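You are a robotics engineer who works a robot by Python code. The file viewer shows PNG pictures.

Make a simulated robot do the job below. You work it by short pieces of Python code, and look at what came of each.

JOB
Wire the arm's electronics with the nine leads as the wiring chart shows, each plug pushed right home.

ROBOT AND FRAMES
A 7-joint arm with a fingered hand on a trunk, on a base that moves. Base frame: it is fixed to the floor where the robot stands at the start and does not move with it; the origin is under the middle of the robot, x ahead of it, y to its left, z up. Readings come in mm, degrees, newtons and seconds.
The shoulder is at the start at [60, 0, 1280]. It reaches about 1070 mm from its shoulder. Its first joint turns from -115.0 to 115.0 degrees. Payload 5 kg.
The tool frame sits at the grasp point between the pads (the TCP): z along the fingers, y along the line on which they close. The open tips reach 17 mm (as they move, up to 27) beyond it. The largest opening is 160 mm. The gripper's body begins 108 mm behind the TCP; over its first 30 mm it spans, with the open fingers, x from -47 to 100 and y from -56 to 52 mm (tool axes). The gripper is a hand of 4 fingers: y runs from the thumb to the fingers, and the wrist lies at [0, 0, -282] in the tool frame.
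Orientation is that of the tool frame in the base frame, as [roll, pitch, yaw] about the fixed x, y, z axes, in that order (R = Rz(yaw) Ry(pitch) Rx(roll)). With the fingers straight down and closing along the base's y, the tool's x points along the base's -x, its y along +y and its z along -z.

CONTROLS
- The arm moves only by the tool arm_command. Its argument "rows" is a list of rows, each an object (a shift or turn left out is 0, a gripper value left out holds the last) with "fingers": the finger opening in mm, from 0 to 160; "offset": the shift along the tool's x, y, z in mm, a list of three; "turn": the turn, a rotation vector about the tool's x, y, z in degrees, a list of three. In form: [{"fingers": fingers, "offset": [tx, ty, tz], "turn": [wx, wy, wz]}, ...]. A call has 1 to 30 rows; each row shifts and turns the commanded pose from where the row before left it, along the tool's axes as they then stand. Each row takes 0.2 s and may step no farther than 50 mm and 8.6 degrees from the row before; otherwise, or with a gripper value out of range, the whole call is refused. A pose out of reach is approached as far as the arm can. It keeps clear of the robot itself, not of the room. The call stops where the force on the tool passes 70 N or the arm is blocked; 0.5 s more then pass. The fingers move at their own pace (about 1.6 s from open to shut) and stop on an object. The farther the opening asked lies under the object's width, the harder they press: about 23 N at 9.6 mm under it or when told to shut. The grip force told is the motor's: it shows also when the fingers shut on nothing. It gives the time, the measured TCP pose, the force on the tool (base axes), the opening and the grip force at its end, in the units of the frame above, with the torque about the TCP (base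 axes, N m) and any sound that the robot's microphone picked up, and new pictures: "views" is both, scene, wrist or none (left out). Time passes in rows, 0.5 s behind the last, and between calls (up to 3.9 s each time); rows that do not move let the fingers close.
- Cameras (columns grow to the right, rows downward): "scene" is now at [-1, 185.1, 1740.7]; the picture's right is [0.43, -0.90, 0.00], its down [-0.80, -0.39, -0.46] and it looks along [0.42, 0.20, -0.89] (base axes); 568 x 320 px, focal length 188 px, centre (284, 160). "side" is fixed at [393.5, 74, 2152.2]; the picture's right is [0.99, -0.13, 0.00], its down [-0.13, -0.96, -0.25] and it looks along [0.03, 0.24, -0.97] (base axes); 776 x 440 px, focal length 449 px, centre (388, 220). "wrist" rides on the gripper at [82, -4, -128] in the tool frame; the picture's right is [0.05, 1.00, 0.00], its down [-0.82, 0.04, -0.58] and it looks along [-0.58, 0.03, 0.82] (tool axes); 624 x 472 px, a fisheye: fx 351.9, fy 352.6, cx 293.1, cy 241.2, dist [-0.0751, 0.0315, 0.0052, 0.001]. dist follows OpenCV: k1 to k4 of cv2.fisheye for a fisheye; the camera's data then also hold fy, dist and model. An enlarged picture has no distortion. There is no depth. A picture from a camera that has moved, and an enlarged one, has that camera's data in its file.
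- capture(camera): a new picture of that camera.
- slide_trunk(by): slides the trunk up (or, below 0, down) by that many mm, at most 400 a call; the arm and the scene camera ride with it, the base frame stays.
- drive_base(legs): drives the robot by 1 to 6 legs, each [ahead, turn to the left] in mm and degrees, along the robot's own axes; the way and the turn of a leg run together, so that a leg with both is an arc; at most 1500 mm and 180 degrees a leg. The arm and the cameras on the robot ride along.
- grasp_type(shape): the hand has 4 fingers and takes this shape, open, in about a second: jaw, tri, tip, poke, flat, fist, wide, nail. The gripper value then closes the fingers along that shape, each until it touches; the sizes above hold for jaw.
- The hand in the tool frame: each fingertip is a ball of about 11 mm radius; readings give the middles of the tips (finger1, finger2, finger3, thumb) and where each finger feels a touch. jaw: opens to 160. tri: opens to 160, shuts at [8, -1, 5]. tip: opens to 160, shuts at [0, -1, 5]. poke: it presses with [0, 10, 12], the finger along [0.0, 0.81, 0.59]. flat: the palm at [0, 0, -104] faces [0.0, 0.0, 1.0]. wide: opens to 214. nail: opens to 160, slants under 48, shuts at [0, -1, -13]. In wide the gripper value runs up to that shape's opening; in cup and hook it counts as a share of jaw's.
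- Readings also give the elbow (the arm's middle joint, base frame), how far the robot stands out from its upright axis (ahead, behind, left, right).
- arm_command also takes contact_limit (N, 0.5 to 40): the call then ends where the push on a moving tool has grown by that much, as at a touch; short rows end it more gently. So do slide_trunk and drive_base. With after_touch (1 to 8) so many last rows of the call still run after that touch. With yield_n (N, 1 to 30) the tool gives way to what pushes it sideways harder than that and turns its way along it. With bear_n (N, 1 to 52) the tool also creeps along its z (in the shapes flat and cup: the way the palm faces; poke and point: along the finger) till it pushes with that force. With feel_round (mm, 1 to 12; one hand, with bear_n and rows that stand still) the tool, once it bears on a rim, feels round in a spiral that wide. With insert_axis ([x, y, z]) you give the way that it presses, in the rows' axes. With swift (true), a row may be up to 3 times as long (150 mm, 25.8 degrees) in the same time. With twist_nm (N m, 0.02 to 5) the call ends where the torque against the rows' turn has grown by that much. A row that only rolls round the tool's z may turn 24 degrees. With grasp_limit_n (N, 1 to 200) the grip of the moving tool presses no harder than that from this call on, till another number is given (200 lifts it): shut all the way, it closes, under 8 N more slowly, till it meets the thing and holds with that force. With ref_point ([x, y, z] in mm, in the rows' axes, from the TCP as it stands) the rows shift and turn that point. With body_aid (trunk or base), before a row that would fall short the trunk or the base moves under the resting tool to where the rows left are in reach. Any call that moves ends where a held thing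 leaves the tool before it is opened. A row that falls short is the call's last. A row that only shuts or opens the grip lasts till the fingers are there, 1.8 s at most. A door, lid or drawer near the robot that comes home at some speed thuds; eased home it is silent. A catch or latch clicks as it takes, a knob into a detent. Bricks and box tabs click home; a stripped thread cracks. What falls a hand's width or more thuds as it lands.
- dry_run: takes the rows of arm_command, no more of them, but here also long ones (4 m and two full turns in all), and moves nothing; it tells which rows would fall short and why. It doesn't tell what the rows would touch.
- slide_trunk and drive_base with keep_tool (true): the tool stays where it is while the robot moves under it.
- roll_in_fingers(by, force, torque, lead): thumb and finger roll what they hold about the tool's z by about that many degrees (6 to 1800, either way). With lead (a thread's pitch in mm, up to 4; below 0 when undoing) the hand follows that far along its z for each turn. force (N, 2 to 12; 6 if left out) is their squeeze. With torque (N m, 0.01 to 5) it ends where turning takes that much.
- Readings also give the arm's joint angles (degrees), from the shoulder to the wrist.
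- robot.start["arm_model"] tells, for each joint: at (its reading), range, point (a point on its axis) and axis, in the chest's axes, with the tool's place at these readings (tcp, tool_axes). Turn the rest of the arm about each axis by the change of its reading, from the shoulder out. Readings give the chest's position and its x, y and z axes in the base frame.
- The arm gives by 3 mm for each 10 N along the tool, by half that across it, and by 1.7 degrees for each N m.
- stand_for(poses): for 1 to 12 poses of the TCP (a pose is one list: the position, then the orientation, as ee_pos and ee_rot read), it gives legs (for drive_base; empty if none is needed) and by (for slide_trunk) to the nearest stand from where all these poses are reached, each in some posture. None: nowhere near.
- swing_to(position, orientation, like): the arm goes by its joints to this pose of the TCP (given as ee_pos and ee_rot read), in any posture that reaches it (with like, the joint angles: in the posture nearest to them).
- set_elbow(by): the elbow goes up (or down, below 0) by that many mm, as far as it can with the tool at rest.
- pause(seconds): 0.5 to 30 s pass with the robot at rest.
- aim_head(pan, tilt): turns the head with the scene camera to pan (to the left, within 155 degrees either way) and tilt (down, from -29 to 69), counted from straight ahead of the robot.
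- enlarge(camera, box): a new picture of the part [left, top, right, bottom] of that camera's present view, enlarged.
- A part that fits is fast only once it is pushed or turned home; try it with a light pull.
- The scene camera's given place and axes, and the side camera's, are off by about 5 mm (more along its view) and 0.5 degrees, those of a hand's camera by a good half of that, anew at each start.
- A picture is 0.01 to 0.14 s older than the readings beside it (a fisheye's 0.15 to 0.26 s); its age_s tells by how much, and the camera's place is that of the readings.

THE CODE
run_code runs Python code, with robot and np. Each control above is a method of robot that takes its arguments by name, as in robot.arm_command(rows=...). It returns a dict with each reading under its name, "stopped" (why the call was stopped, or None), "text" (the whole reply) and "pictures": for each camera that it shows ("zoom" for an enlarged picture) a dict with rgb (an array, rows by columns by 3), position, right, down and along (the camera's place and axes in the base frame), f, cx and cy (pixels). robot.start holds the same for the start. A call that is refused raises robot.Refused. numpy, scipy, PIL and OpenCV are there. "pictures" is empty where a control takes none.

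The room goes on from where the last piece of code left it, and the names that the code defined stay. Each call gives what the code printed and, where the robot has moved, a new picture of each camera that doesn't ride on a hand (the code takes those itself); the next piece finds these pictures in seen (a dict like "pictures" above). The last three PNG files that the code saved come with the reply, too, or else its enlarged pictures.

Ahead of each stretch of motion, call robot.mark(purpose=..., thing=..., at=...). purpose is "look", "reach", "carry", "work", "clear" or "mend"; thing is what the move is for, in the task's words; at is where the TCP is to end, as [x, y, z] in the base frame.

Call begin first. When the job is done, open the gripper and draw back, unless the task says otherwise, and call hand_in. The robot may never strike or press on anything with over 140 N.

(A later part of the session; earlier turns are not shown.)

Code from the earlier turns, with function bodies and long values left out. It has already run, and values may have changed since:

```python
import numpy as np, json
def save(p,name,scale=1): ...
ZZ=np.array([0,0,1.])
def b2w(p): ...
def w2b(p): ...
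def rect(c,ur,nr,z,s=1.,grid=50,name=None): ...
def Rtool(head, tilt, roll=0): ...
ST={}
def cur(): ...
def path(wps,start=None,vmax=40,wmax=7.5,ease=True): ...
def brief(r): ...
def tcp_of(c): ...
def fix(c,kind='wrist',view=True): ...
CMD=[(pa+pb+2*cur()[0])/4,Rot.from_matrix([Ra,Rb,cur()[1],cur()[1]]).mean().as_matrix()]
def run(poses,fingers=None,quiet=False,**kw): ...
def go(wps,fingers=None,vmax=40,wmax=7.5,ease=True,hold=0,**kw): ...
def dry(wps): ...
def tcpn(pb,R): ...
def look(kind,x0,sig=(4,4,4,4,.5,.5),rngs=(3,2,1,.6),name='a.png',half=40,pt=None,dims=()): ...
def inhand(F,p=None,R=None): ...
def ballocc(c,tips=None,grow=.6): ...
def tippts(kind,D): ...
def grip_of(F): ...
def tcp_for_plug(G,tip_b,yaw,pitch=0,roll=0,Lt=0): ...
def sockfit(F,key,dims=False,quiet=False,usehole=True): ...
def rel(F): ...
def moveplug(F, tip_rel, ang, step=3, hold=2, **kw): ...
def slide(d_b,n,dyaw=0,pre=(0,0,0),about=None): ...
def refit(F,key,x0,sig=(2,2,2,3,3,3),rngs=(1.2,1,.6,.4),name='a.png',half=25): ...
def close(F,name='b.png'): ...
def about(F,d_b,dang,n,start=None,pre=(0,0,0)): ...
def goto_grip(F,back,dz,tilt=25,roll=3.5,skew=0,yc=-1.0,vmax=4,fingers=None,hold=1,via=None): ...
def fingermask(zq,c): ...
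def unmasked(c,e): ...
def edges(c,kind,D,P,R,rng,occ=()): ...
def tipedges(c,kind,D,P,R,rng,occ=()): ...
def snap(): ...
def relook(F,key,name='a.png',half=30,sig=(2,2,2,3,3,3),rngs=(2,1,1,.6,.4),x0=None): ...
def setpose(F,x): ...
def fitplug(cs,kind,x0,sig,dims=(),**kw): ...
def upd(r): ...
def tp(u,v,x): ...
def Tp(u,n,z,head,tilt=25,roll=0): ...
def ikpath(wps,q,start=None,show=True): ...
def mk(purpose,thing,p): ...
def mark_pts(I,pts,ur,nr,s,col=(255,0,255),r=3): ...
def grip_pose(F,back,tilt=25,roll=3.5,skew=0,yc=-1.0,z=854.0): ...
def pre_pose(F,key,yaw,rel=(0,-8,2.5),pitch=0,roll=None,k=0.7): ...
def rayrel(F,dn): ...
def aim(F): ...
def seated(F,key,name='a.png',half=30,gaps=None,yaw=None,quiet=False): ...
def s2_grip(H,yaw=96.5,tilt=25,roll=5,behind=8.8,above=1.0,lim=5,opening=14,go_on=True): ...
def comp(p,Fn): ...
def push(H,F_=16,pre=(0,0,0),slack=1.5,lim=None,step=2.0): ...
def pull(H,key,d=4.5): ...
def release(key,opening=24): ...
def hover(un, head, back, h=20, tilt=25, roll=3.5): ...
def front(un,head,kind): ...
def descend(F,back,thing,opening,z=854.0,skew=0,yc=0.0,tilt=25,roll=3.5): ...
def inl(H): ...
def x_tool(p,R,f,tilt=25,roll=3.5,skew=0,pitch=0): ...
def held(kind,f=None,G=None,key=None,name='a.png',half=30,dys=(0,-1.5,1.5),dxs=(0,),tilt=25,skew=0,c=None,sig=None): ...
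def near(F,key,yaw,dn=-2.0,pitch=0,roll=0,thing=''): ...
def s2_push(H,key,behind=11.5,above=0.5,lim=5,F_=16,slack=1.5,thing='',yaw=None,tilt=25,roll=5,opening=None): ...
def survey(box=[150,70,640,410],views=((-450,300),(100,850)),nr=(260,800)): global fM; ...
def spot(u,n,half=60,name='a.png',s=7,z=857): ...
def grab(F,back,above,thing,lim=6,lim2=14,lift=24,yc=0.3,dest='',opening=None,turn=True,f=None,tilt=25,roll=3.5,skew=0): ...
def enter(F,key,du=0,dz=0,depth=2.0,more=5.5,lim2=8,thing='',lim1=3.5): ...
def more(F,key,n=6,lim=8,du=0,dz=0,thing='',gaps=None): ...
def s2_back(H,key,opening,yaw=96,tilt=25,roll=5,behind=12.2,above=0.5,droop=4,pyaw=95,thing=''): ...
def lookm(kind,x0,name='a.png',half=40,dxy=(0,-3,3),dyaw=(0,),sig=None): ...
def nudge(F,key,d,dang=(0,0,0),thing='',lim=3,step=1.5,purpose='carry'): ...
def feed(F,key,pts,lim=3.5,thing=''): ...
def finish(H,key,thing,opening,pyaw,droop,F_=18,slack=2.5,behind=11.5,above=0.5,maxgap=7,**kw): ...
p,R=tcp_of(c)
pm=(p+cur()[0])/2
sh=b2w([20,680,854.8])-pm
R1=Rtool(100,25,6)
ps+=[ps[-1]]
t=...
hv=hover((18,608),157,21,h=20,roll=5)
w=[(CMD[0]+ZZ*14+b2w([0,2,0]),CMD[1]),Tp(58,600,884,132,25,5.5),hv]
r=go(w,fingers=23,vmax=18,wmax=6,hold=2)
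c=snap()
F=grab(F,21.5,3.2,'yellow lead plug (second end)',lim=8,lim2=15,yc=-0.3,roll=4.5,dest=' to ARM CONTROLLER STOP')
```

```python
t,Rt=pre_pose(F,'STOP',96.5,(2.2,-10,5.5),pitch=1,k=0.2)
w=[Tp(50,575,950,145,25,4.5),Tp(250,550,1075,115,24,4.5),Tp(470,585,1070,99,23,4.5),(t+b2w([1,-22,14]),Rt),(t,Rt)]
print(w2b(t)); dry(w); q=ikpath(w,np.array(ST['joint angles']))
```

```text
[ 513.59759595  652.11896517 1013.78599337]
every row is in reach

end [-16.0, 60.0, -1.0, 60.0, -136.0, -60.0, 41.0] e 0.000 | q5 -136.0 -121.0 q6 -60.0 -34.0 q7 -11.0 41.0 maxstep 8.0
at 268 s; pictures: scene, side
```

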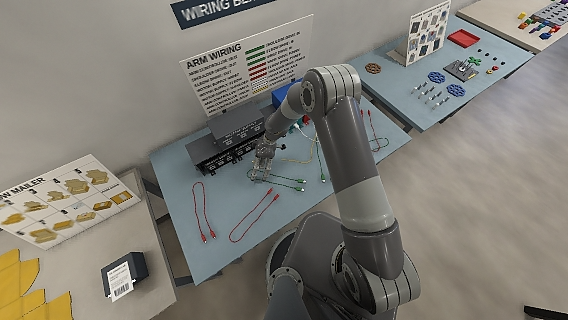

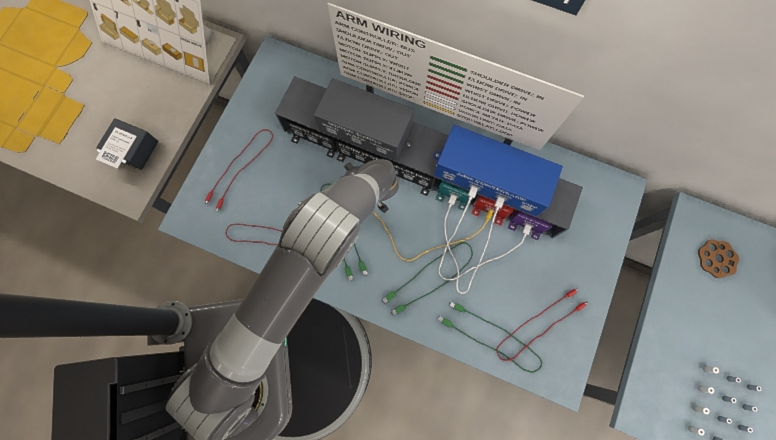

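```python
mk('carry','yellow lead plug to ARM CONTROLLER STOP',t)
G=grip_of(F)
r=go(w,fingers=0,vmax=34,wmax=6,hold=3)
F=held('Y',G=G,key='STOP',dys=(0,1,-1)); save(ST['cam'],'b.png',1.6)
```

```text
t 272.7 unz [ 515.7  654.8 1013. ] F(unz) [ 0.3 -0.3  0.3] w 2.5 ff 7.4 q [-21, 61, -10, 60, -127, -62, 37] 
    mean force: [0.14, 0.39, 0.12]
    fingertips: [[30.2, 93.9, 5.1], [0.1, 10.4, -10.9], [-30.1, 94.1, 5.1], [-0.3, -16.6, -12.8]]
    touch: [-, [-1.0, 4.7, -3.2], -, [-2.0, -9.4, -2.1]]
    joints allow a turn about the tool's z of: [140.0, -220.0]
    err [ 2.1  2.7 -0.8] [ 0.15 -0.57 -0.16] rows 24 M [-0.02 -0.01  0.01]
inl 51 x [ 515.7  677.8 1016.4   96.1    4.8    0.3] Lc 12.1 front in tool [-22.2  -1.9   4.6] axis in tool [-0.953 -0.007  0.304]
socket STOP [ 510.95  697.5  1011.89    4.4     4.4 ] d [ 1.65 -0.1   0.6 ] n 50 med 0.19
tip-socket [ 3.39 -6.84  5.57] axis at mouth [2.66 6.14] body gap 19.73 ang [96.1  4.8  0.3]
finger3 gap to face 12.5
sight error u,z [2.13 1.59] tip n -6.8
at 273 s; pictures: scene, side, a.png, b.png
```

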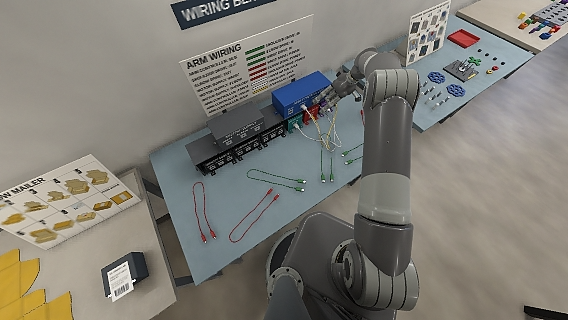

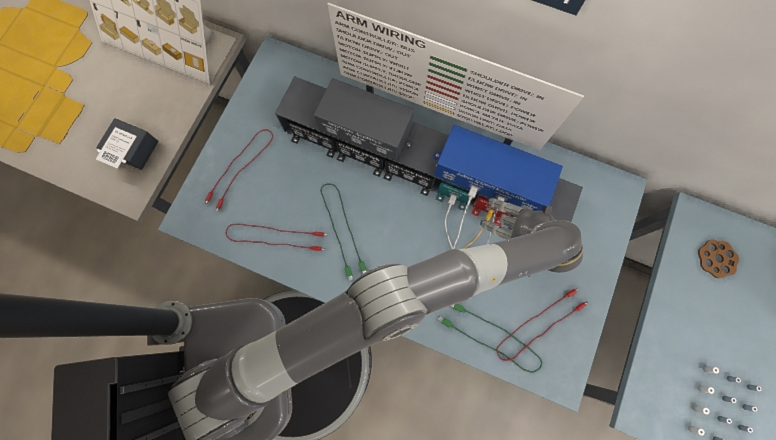

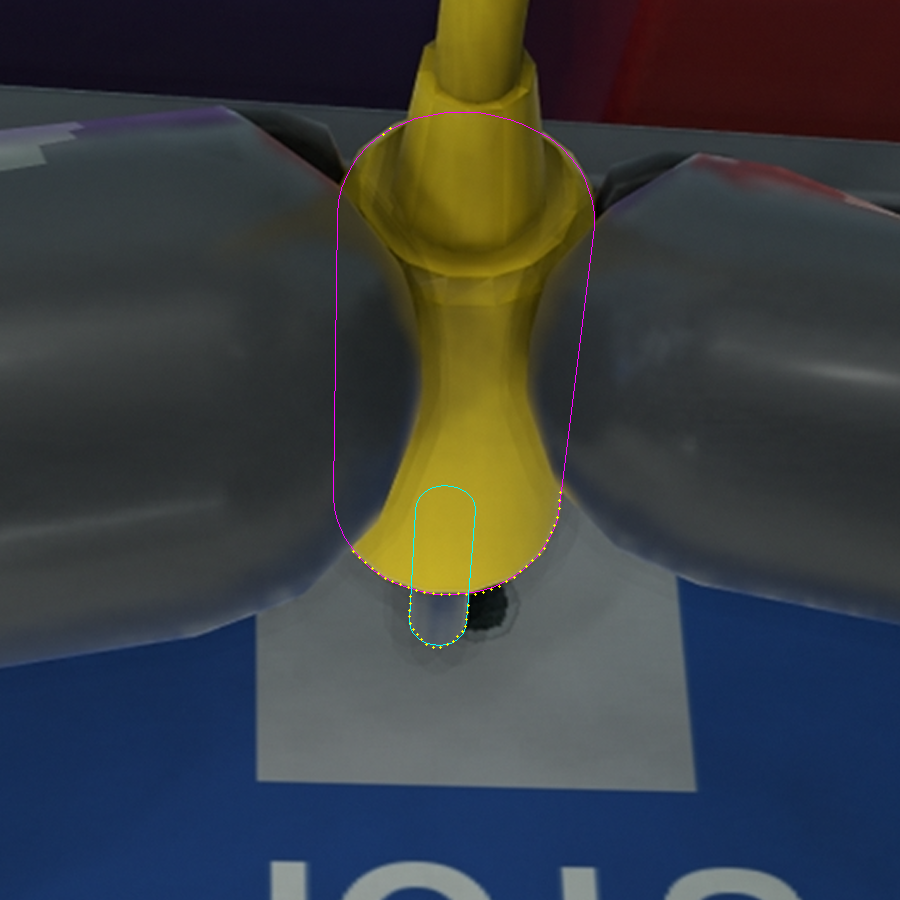

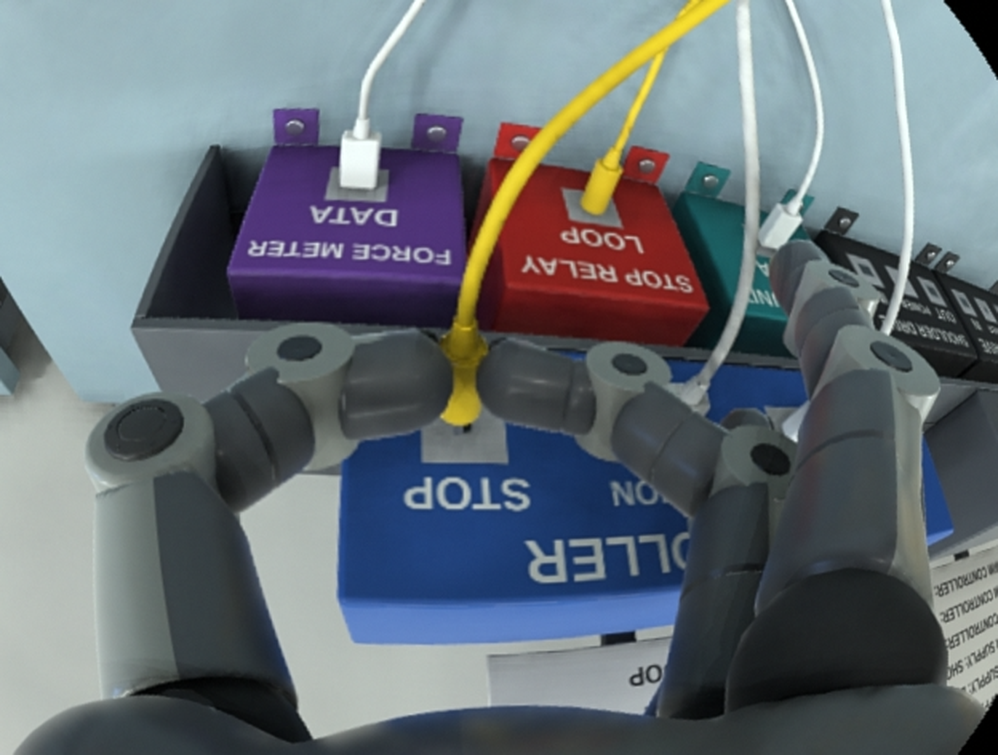

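```python
F=near(F,'STOP',95.7,dn=-3.0,pitch=1.5,thing='yellow lead plug to ARM CONTROLLER STOP')
```

```text
t 273.9 unz [ 512.   656.6 1010.3] F(unz) [ 0.8  0.2 -0.5] w 2.5 ff 6.9 q [-22, 63, -12, 56, -128, -65, 43] 
    mean force: [-0.13, 0.23, -0.14]
    fingertips: [[30.2, 93.9, 5.1], [0.1, 10.4, -10.9], [-30.1, 94.1, 5.1], [-0.3, -16.6, -12.8]]
    touch: [-, [-1.5, 3.9, -1.8], -, [-2.3, -9.1, -2.3]]
    joints allow a turn about the tool's z of: [130.0, -230.0]
    err [ 1.4  0.8 -1.8] [ 0.   -0.53 -0.26] rows 4 M [-0.01 -0.04  0.  ]
inl 57 x [ 512.5  680.  1014.    95.3    2.9    0.4] Lc 11.3 front in tool [-22.6  -2.    4.9] axis in tool [-0.961 -0.01   0.278]
socket STOP [ 511.13  696.32 1011.57    4.4     4.4 ] d [ 1.83 -1.29  0.28] n 51 med 0.3
tip-socket [ 0.16 -3.38  3.05] axis at mouth [-0.16  3.22] body gap 16.30 ang [95.3  2.9  0.4]
finger3 gap to face 8.4
sight error u,z [-0.41  0.67] tip n -3.4
at 275 s; pictures: scene, side, a.png, b.png
```

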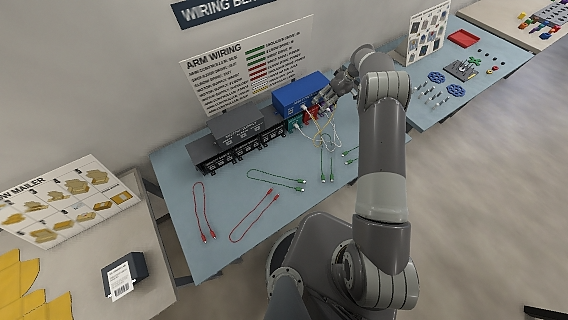

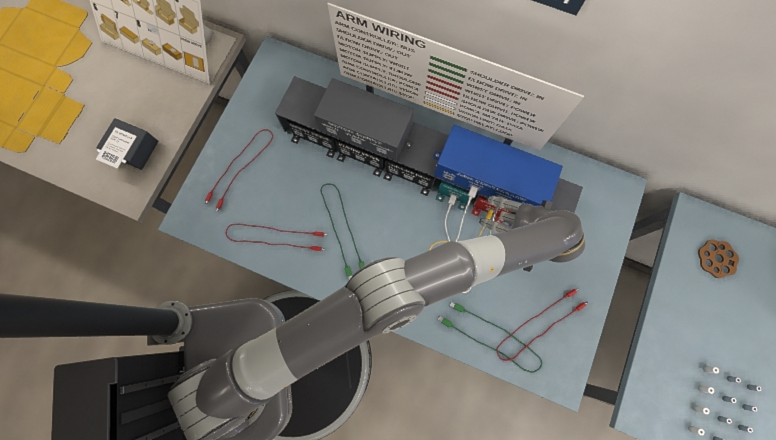

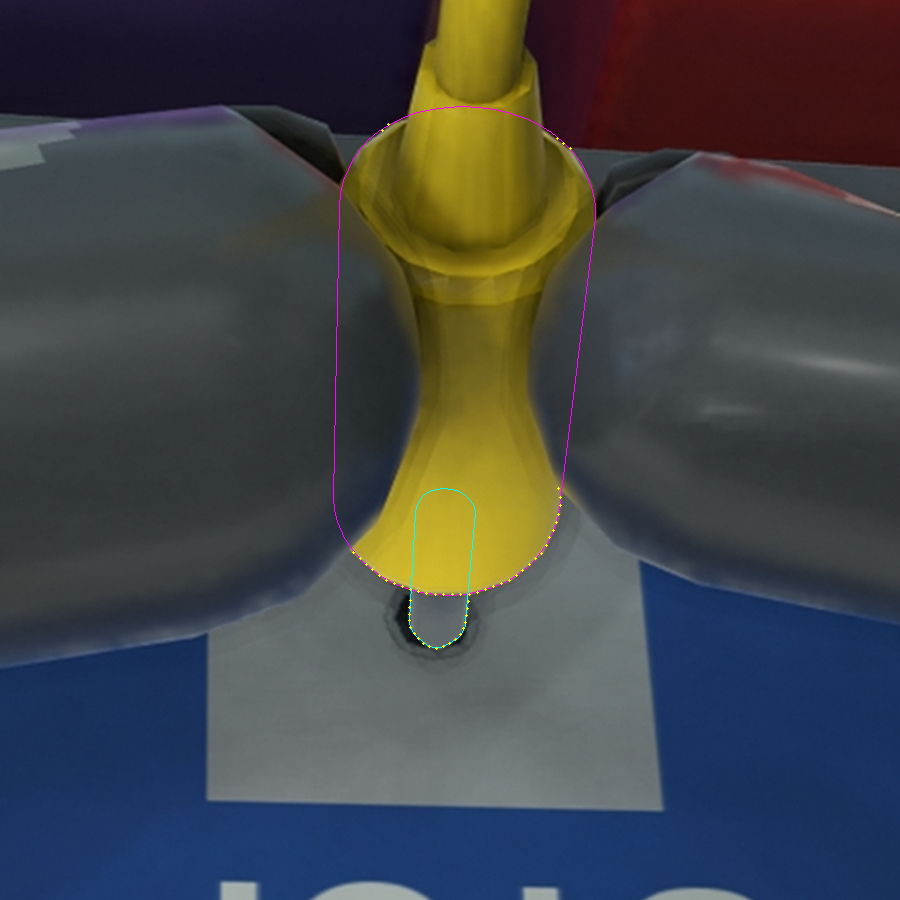

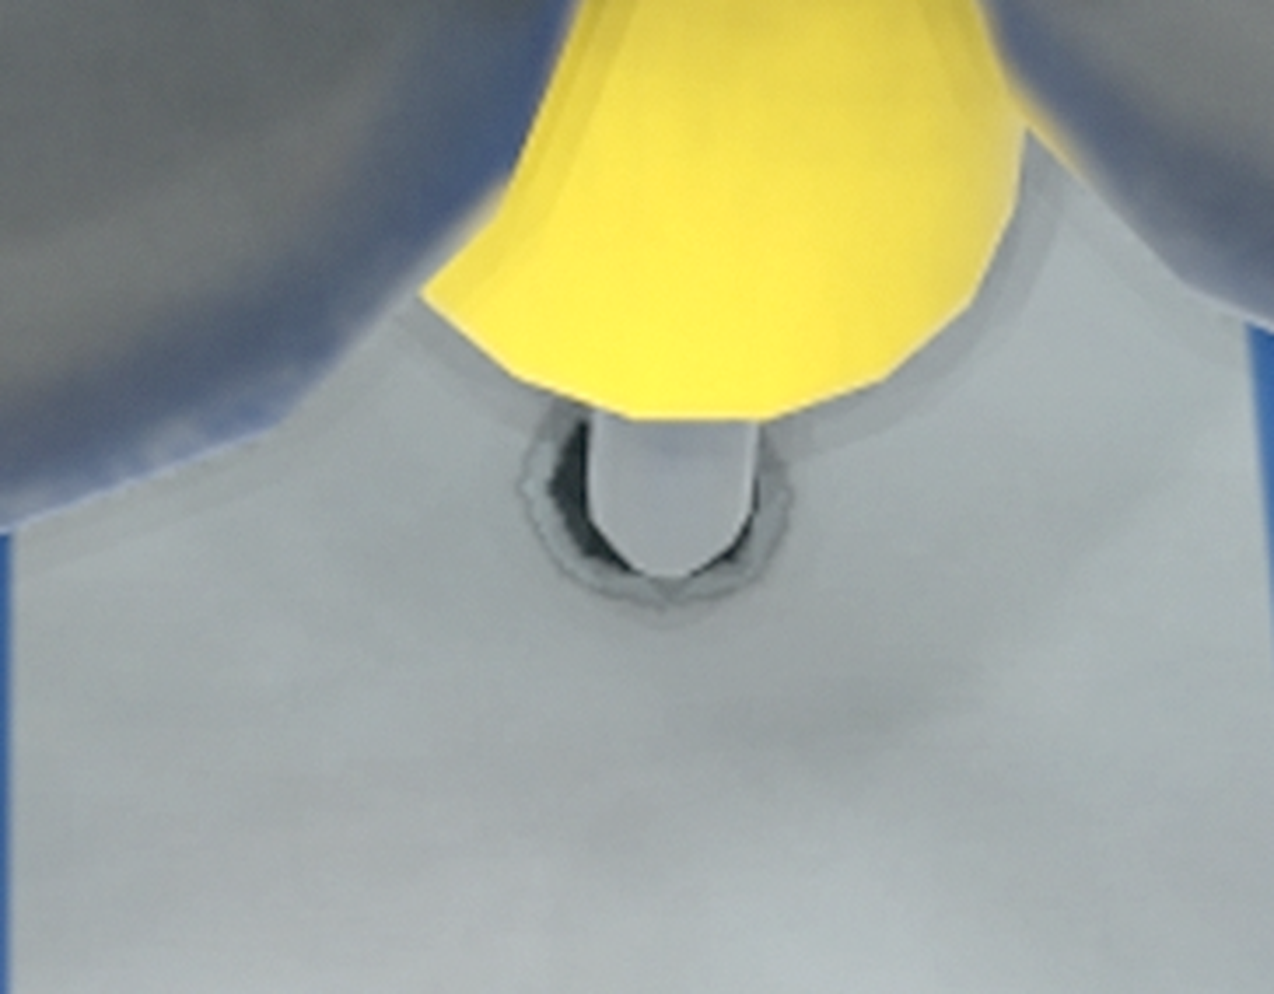

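```python
F=feed(F,'STOP',[(0,.8,-1.4),(-.05,1.7,-2.4),(-.1,2.9,-2.9),(-.15,4.2,-3.1),(-.2,5.5,-3.1),(-.2,6.8,-3.1),(-.2,8,-3.1)],lim=4,thing='yellow lead plug into ARM CONTROLLER STOP')
```

```text
t 277.1 unz [ 512.6  664.4 1007.7] F(unz) [ 0.7 -0.  -0.5] w 2.6 ff 6.5 q [-22, 64, -10, 54, -131, -66, 45] 
    fingertips: [[30.2, 93.9, 5.1], [0.1, 10.4, -10.9], [-30.1, 94.1, 5.1], [-0.3, -16.6, -12.8]]
    touch: [-, [-0.8, 4.0, -2.8], -, [-1.7, -9.6, -1.9]]
    joints allow a turn about the tool's z of: [130.0, -230.0]
    err [ 2.1  0.7 -1.3] [ 0.   -0.53 -0.26] rows 8 M [0.02 0.01 0.01]
inl 47 x [ 512.1  686.9 1011.9   96.4    0.1    0.5] Lc 11.2 front in tool [-21.8  -1.6   4.5] axis in tool [-0.945  0.005  0.326]
socket STOP [ 510.96  696.69 1012.97    4.4     4.4 ] d [ 1.65 -0.91  1.69] n 49 med 0.2
tip-socket [-0.33  3.08 -1.05] axis at mouth [ 0.01 -1.06] body gap 9.84 ang [96.4  0.1  0.5]
finger3 gap to face 1.0
sight error u,z [0.16 0.53] tip n 3.1
at 277 s; pictures: scene, side, a.png, b.png
```

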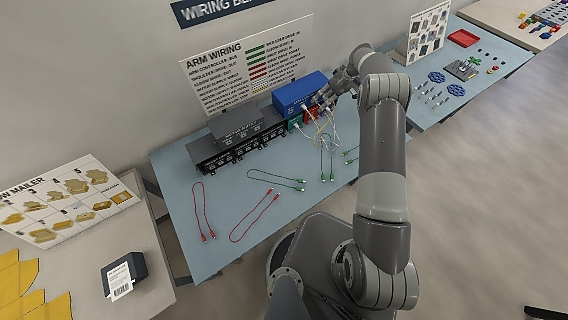

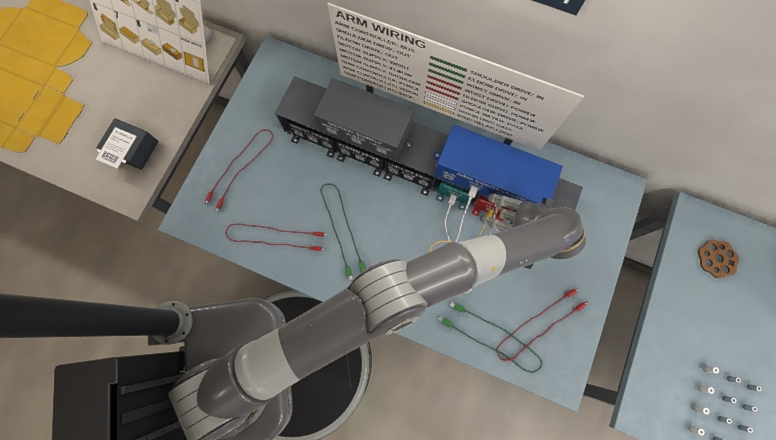

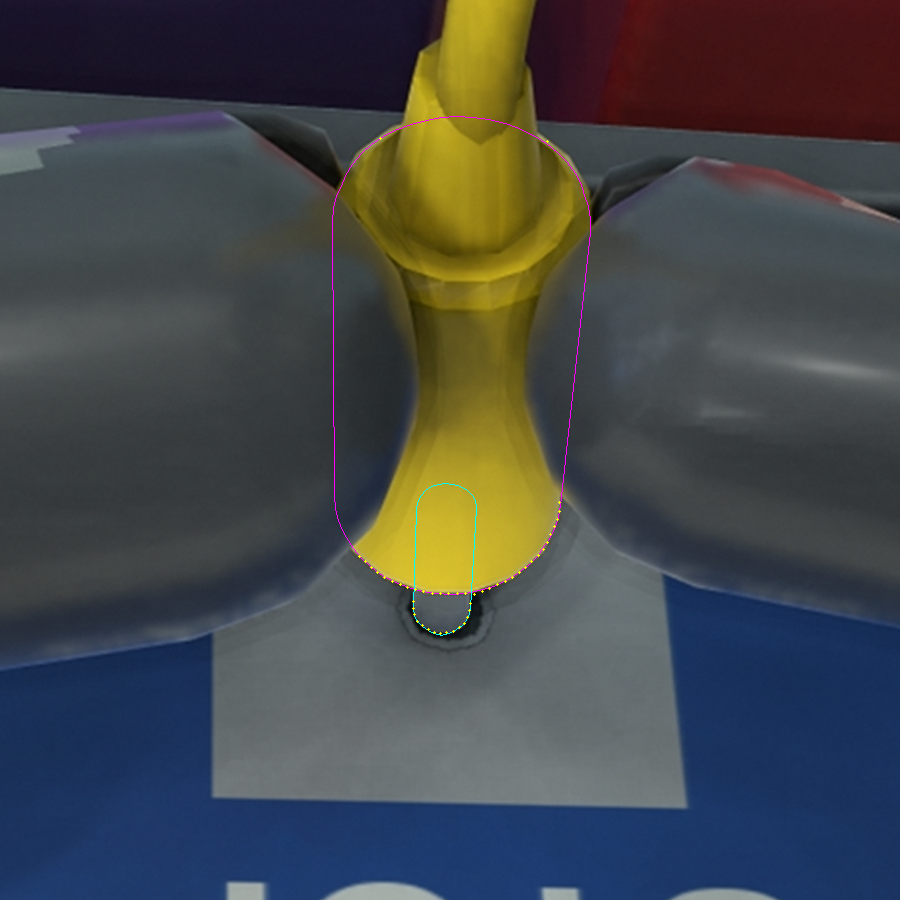

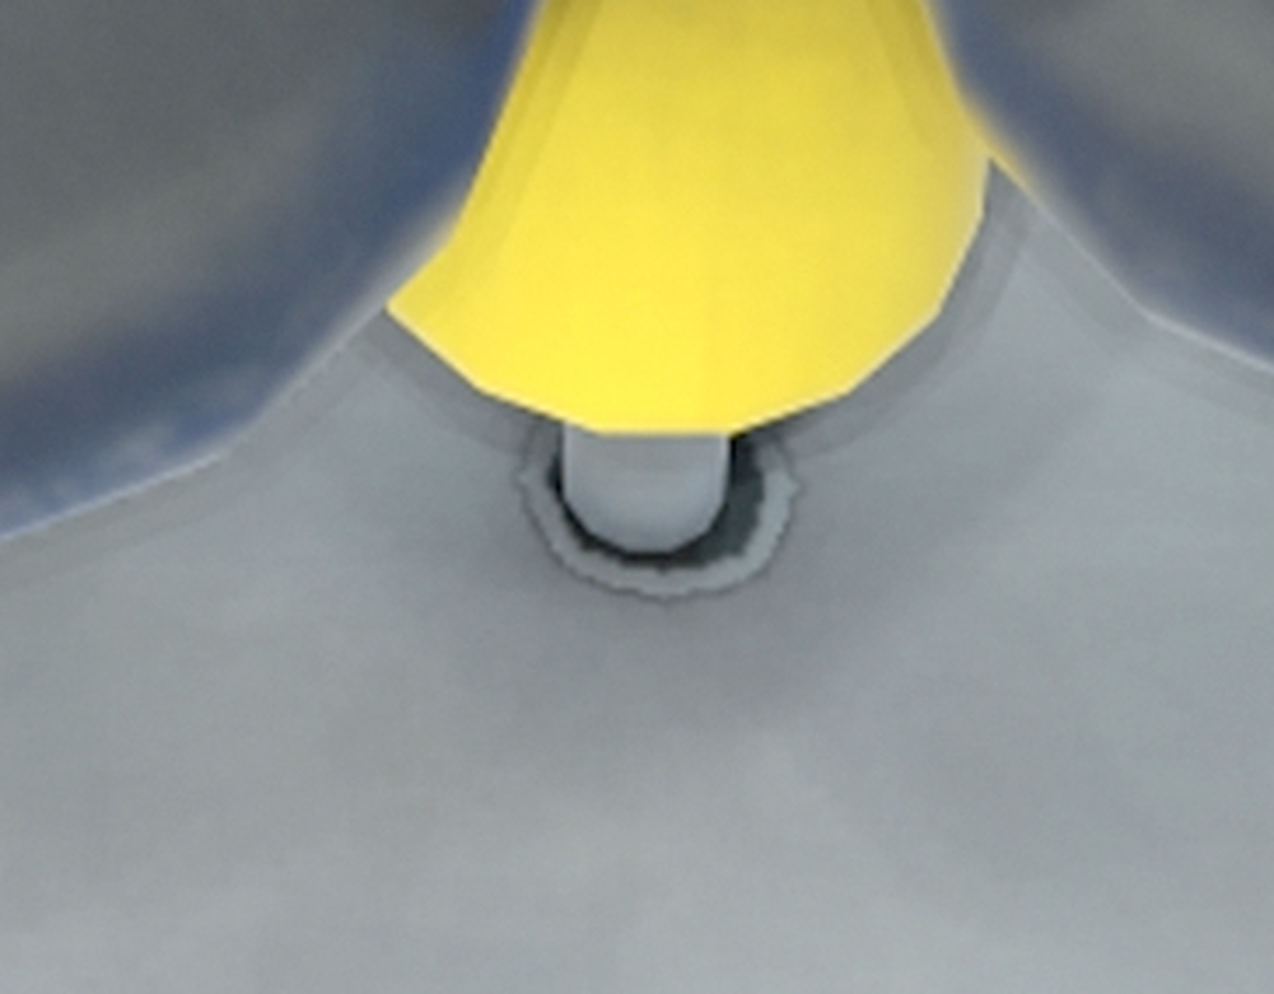

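```python
mk('work','yellow lead plug into ARM CONTROLLER STOP',CMD[0]+b2w([0,3,0]))
ps=about(F,[-0.7,5.5,0],[1.8,0,0],5); ps+=[ps[-1]]
r=run(ps,fingers=0,contact_limit=5.5)
H=seated(F,'STOP',gaps=(5,7,9,11)); zz=close(H)
```

```text
t 278.4 unz [ 512.5  666.4 1006.3] F(unz) [ 0.6 -5.7  0.2] w 2.6 ff 15.0 q [-21, 65, -9, 51, -131, -68, 45] 
    fingertips: [[30.4, 95.1, 5.1], [0.1, 10.4, -10.9], [-30.1, 96.1, 3.9], [-0.3, -16.6, -12.8]]
    touch: [-, [0.3, 3.8, -2.1], -, [-0.4, -8.6, -1.8]]
    joints allow a turn about the tool's z of: [130.0, -230.0]
    err [ 1.7 -2.9 -2.7] [-0.13 -0.08 -0.39] rows 6 M [ 0.02  0.02 -0.01]
inliers 23 front in tool [-18.8  -1.5   2.5] rear in tool [ 7.6 -1.6 -6.8]
tip-socket [-0.22  2.11 -0.09] axis at mouth [ 0.08 -0.07] body gap 10.76 ang [98.  -0.5  0.8]
finger3 gap to face 1.9
at 278 s; pictures: scene, side, a.png, b.png
```

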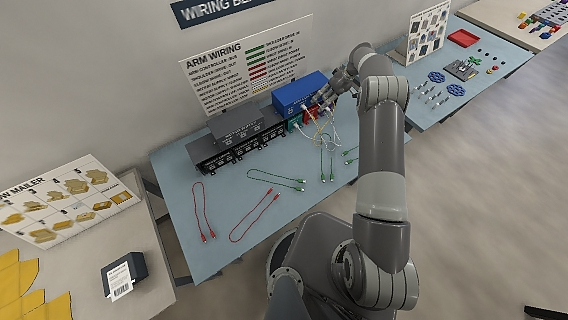

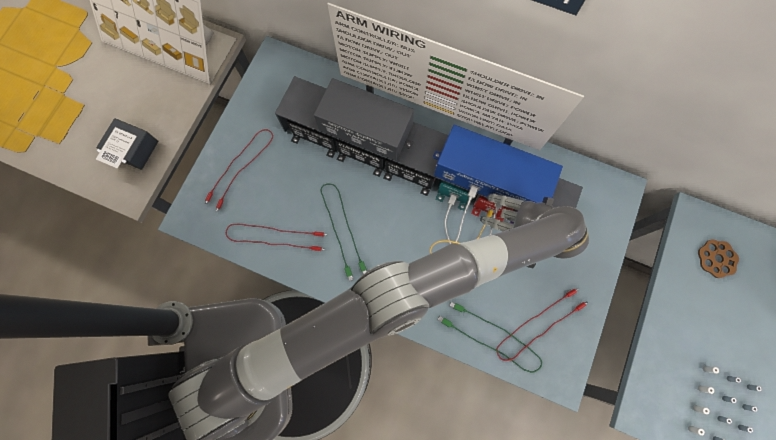

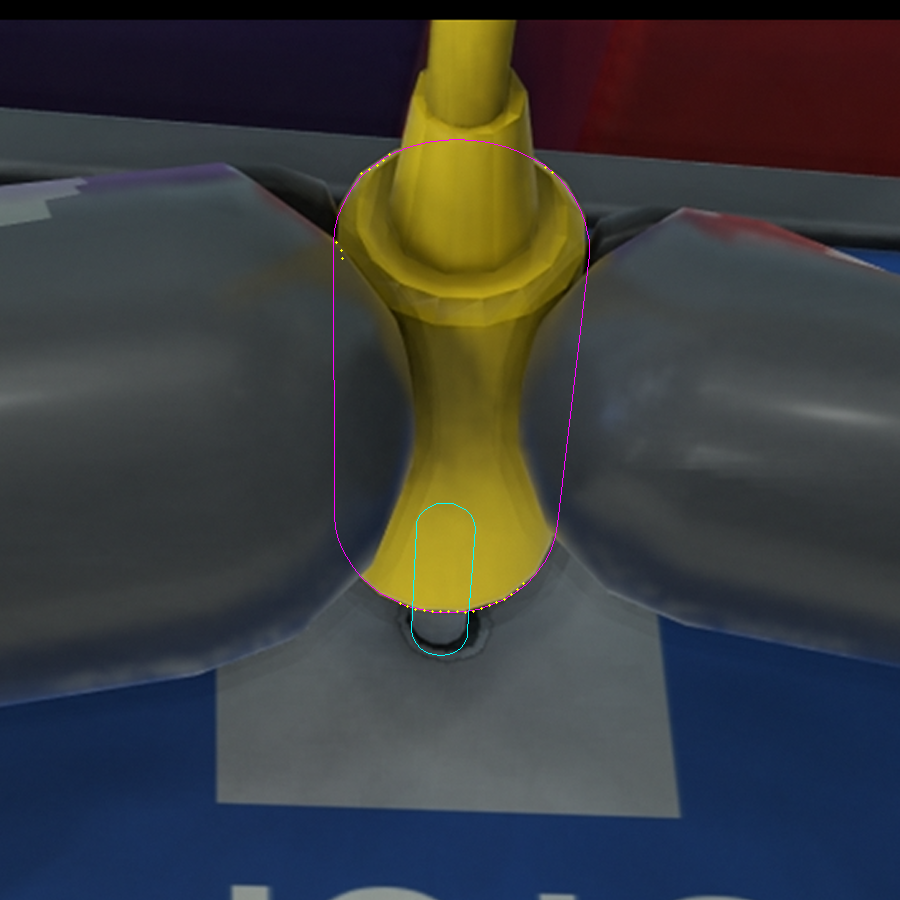

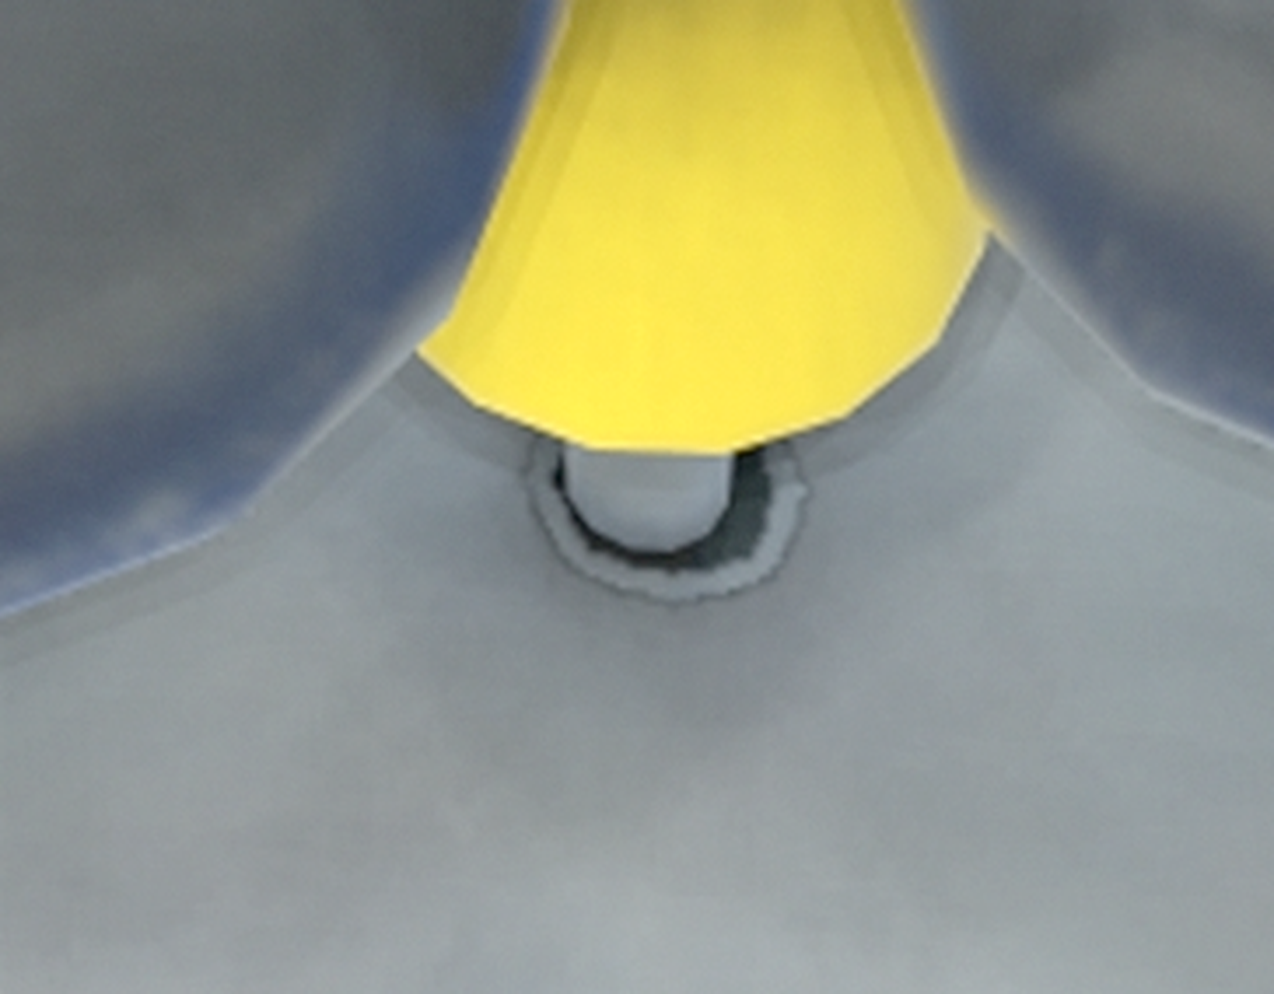

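```python
H['P']=H['P']+H['R'][:,0]*0.8
H=finish(H,'STOP','yellow lead plug in ARM CONTROLLER STOP',16,94.5,7,F_=17,slack=2.2,behind=10,above=0,maxgap=12,yaw=96.5)
```

```text
back by [ -1.6 -13.7 -13.8]
t 281.4 unz [510.3 656.9 995. ] F(unz) [ 0.2 -0.3 -0.6] w 16.9 ff 0.1 q [-18, 62, -6, 62, -127, -58, 34] 
    mean force: [0.01, -0.59, -0.77]
    fingertips: [[29.6, 124.0, -15.1], [0.1, 19.1, -12.1], [-30.6, 123.9, -15.2], [-1.0, -21.0, -13.1]]
    joints allow a turn about the tool's z of: [140.0, -220.0]
    err [ 1.1  1.3 -0.2] [-0.08 -0.2  -0.14] rows 8 M [ 0.   -0.02  0.02]
inliers 128 front in tool [-33.2  -1.1  -1.9] rear in tool [-6.4  2.  -9.7]
tip-socket [-0.12  2.65 -0.04] axis at mouth [-0.16 -0.43] body gap 10.21 ang [89.2  8.2  0.8]
finger3 gap to face 20.9
shift [-4.4 -3.2 -1.2] straighten [1.2 0.  7.7] gap 10.2
grip 0.9 4.5 [[0.0, 10.1, -11.9], [-0.6, -14.3, -13.9]] [None, [-3.3, 2.4, -9.7], None, [-1.6, -4.1, -9.8]]
t 286.8 unz [ 507.4  663.1 1000.5] F(unz) [  0.4 -13.2  -1.4] w 1.5 ff 5.4 q [-20, 62, -7, 60, -127, -59, 36] 
    fingertips: [[30.0, 100.8, -0.1], [0.0, 10.1, -11.9], [-29.9, 100.7, 1.0], [-0.4, -14.8, -13.5]]
    touch: [-, [-1.2, 0.7, -11.4], -, [-5.5, -5.1, -6.6]]
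    joints allow a turn about the tool's z of: [140.0, -220.0]
    heard: snap
    err [ 3.8 -8.1 -2. ] [-0.18 -0.21 -0.34] rows 14 M [ 0.06  0.01 -0.04]
inliers 16 front in tool [-36.6  -3.5   4.8] rear in tool [-14.4  -0.8 -12. ]
tip-socket [-0.32 15.98 -3.6 ] axis at mouth [0.15 0.02] body gap -3.30 ang [ 91.7 -12.7   0.8]
finger3 gap to face 4.7
t 288.1 unz [ 508.9  660.3 1001.1] F(unz) [-0.6  4.5 -0.3] w 0.0 ff 4.5 q [-19, 61, -7, 62, -127, -58, 34] 
    mean force: [2.41, 3.87, -0.2]
    fingertips: [[30.0, 100.8, -0.1], [0.0, 9.1, -11.6], [-29.9, 100.4, 2.1], [-0.4, -14.8, -13.5]]
    touch: [-, [-4.8, 0.9, -8.0], -, [-3.1, -3.7, -10.7]]
    joints allow a turn about the tool's z of: [140.0, -220.0]
    err [ 2.3  1.6 -0.4] [ 0.12 -0.28 -0.18] rows 6 M [-0.08  0.01 -0.01]
inliers 77 front in tool [-35.4  -5.4   4.1] rear in tool [-10.8  -2.7  -9.1]
tip-socket [-0.48 12.41 -0.71] axis at mouth [-0.19  0.07] body gap 0.56 ang [91.3 -3.6  0.8]
finger3 gap to face 7.4
HOME STOP
at 288 s; pictures: scene, side, b.png, a.png
```

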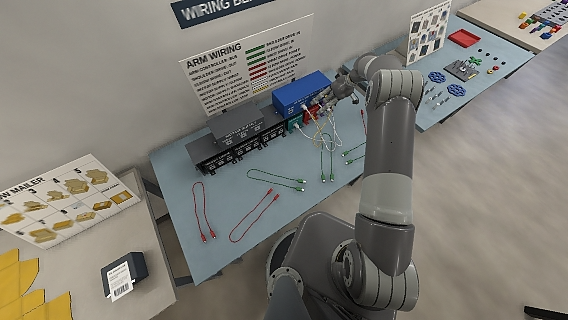

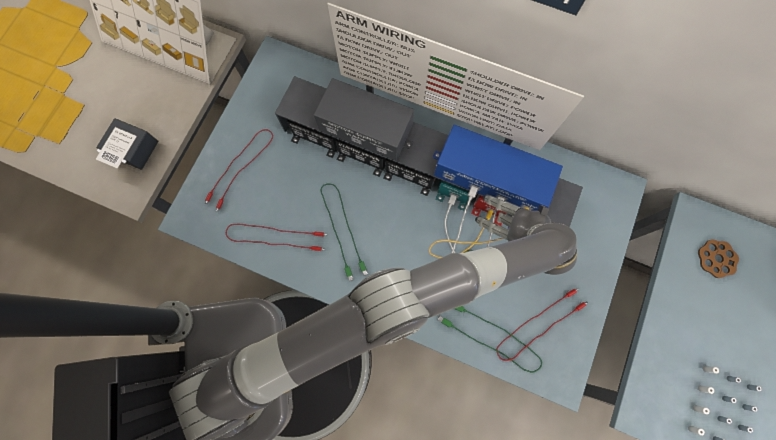

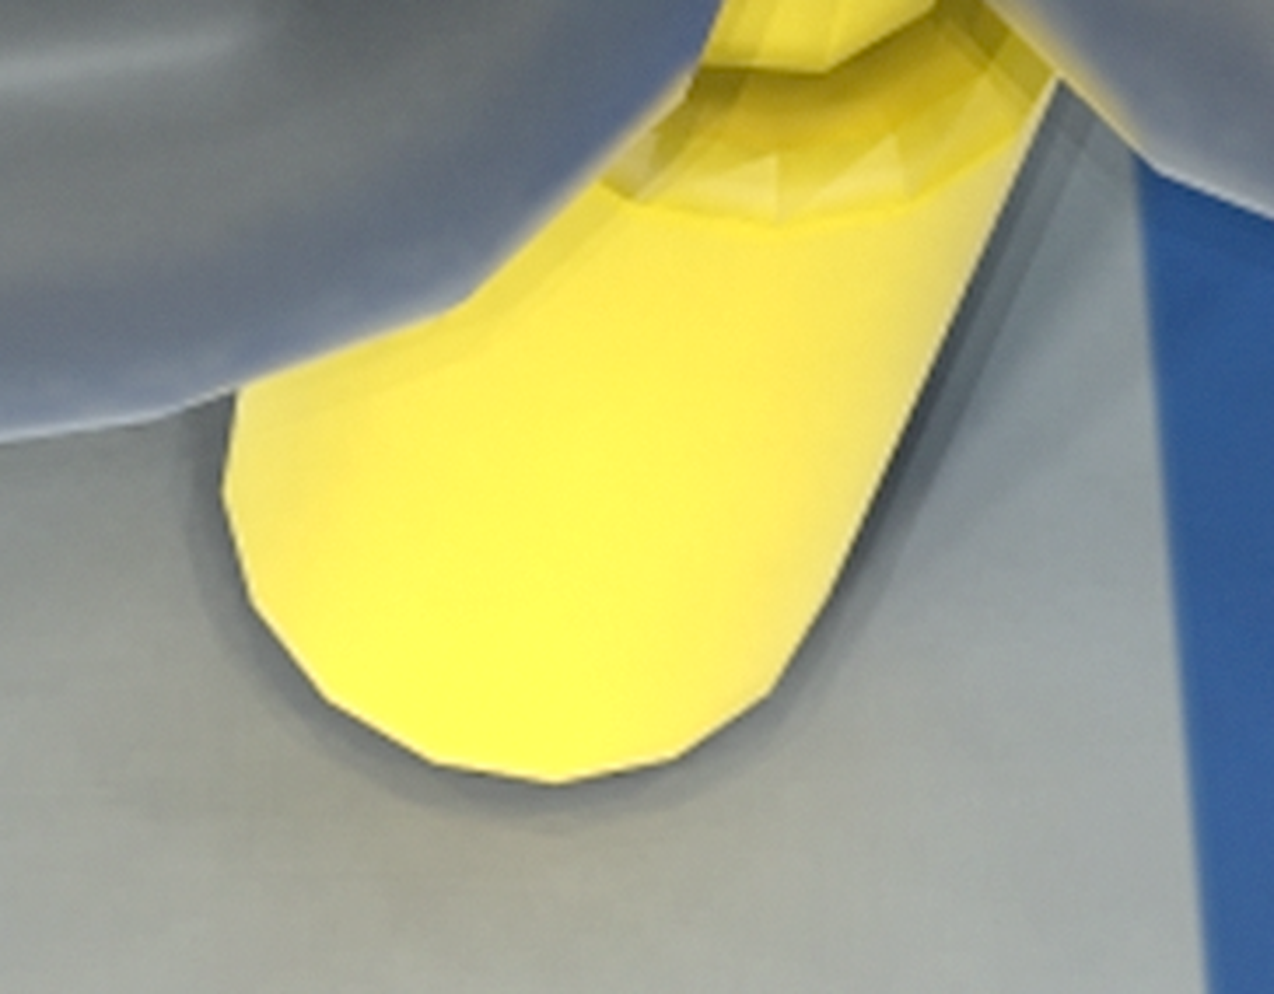

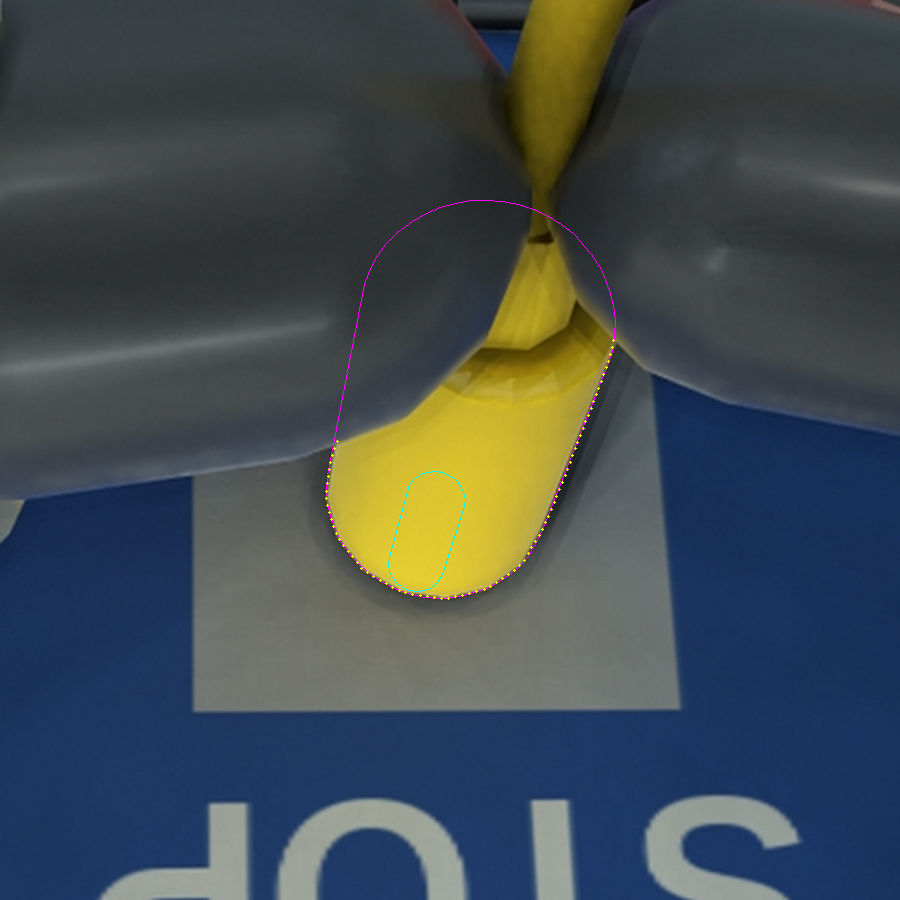

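```python
import inspect
r=release('ARM CONTROLLER STOP',20); brief(r)
H=seated(H,'STOP',gaps=(0.3,2.5),yaw=90)
survey()
```

```text
t 290.6 unz [ 505.7  644.4 1018.4] F(unz) [ 0.5  0.9 -0.2] w 19.6 ff 0.1 q [-19, 58, -7, 66, -126, -58, 33] 
    fingertips: [[29.9, 124.1, -15.4], [-0.5, 20.1, -11.9], [-30.5, 124.2, -15.3], [0.0, -23.5, -13.9]]
    joints allow a turn about the tool's z of: [140.0, -220.0]
inliers 86 front in tool [-43.1 -11.   28.1] rear in tool [-17.6  -7.6  17.1]
tip-socket [ 0.15 12.73  0.32] axis at mouth [-0.01  0.09] body gap 0.27 ang [89.3  1.1  0.8]
finger3 gap to face 33.6
at 291 s; pictures: scene, side, a.png, b.png, c.png
```

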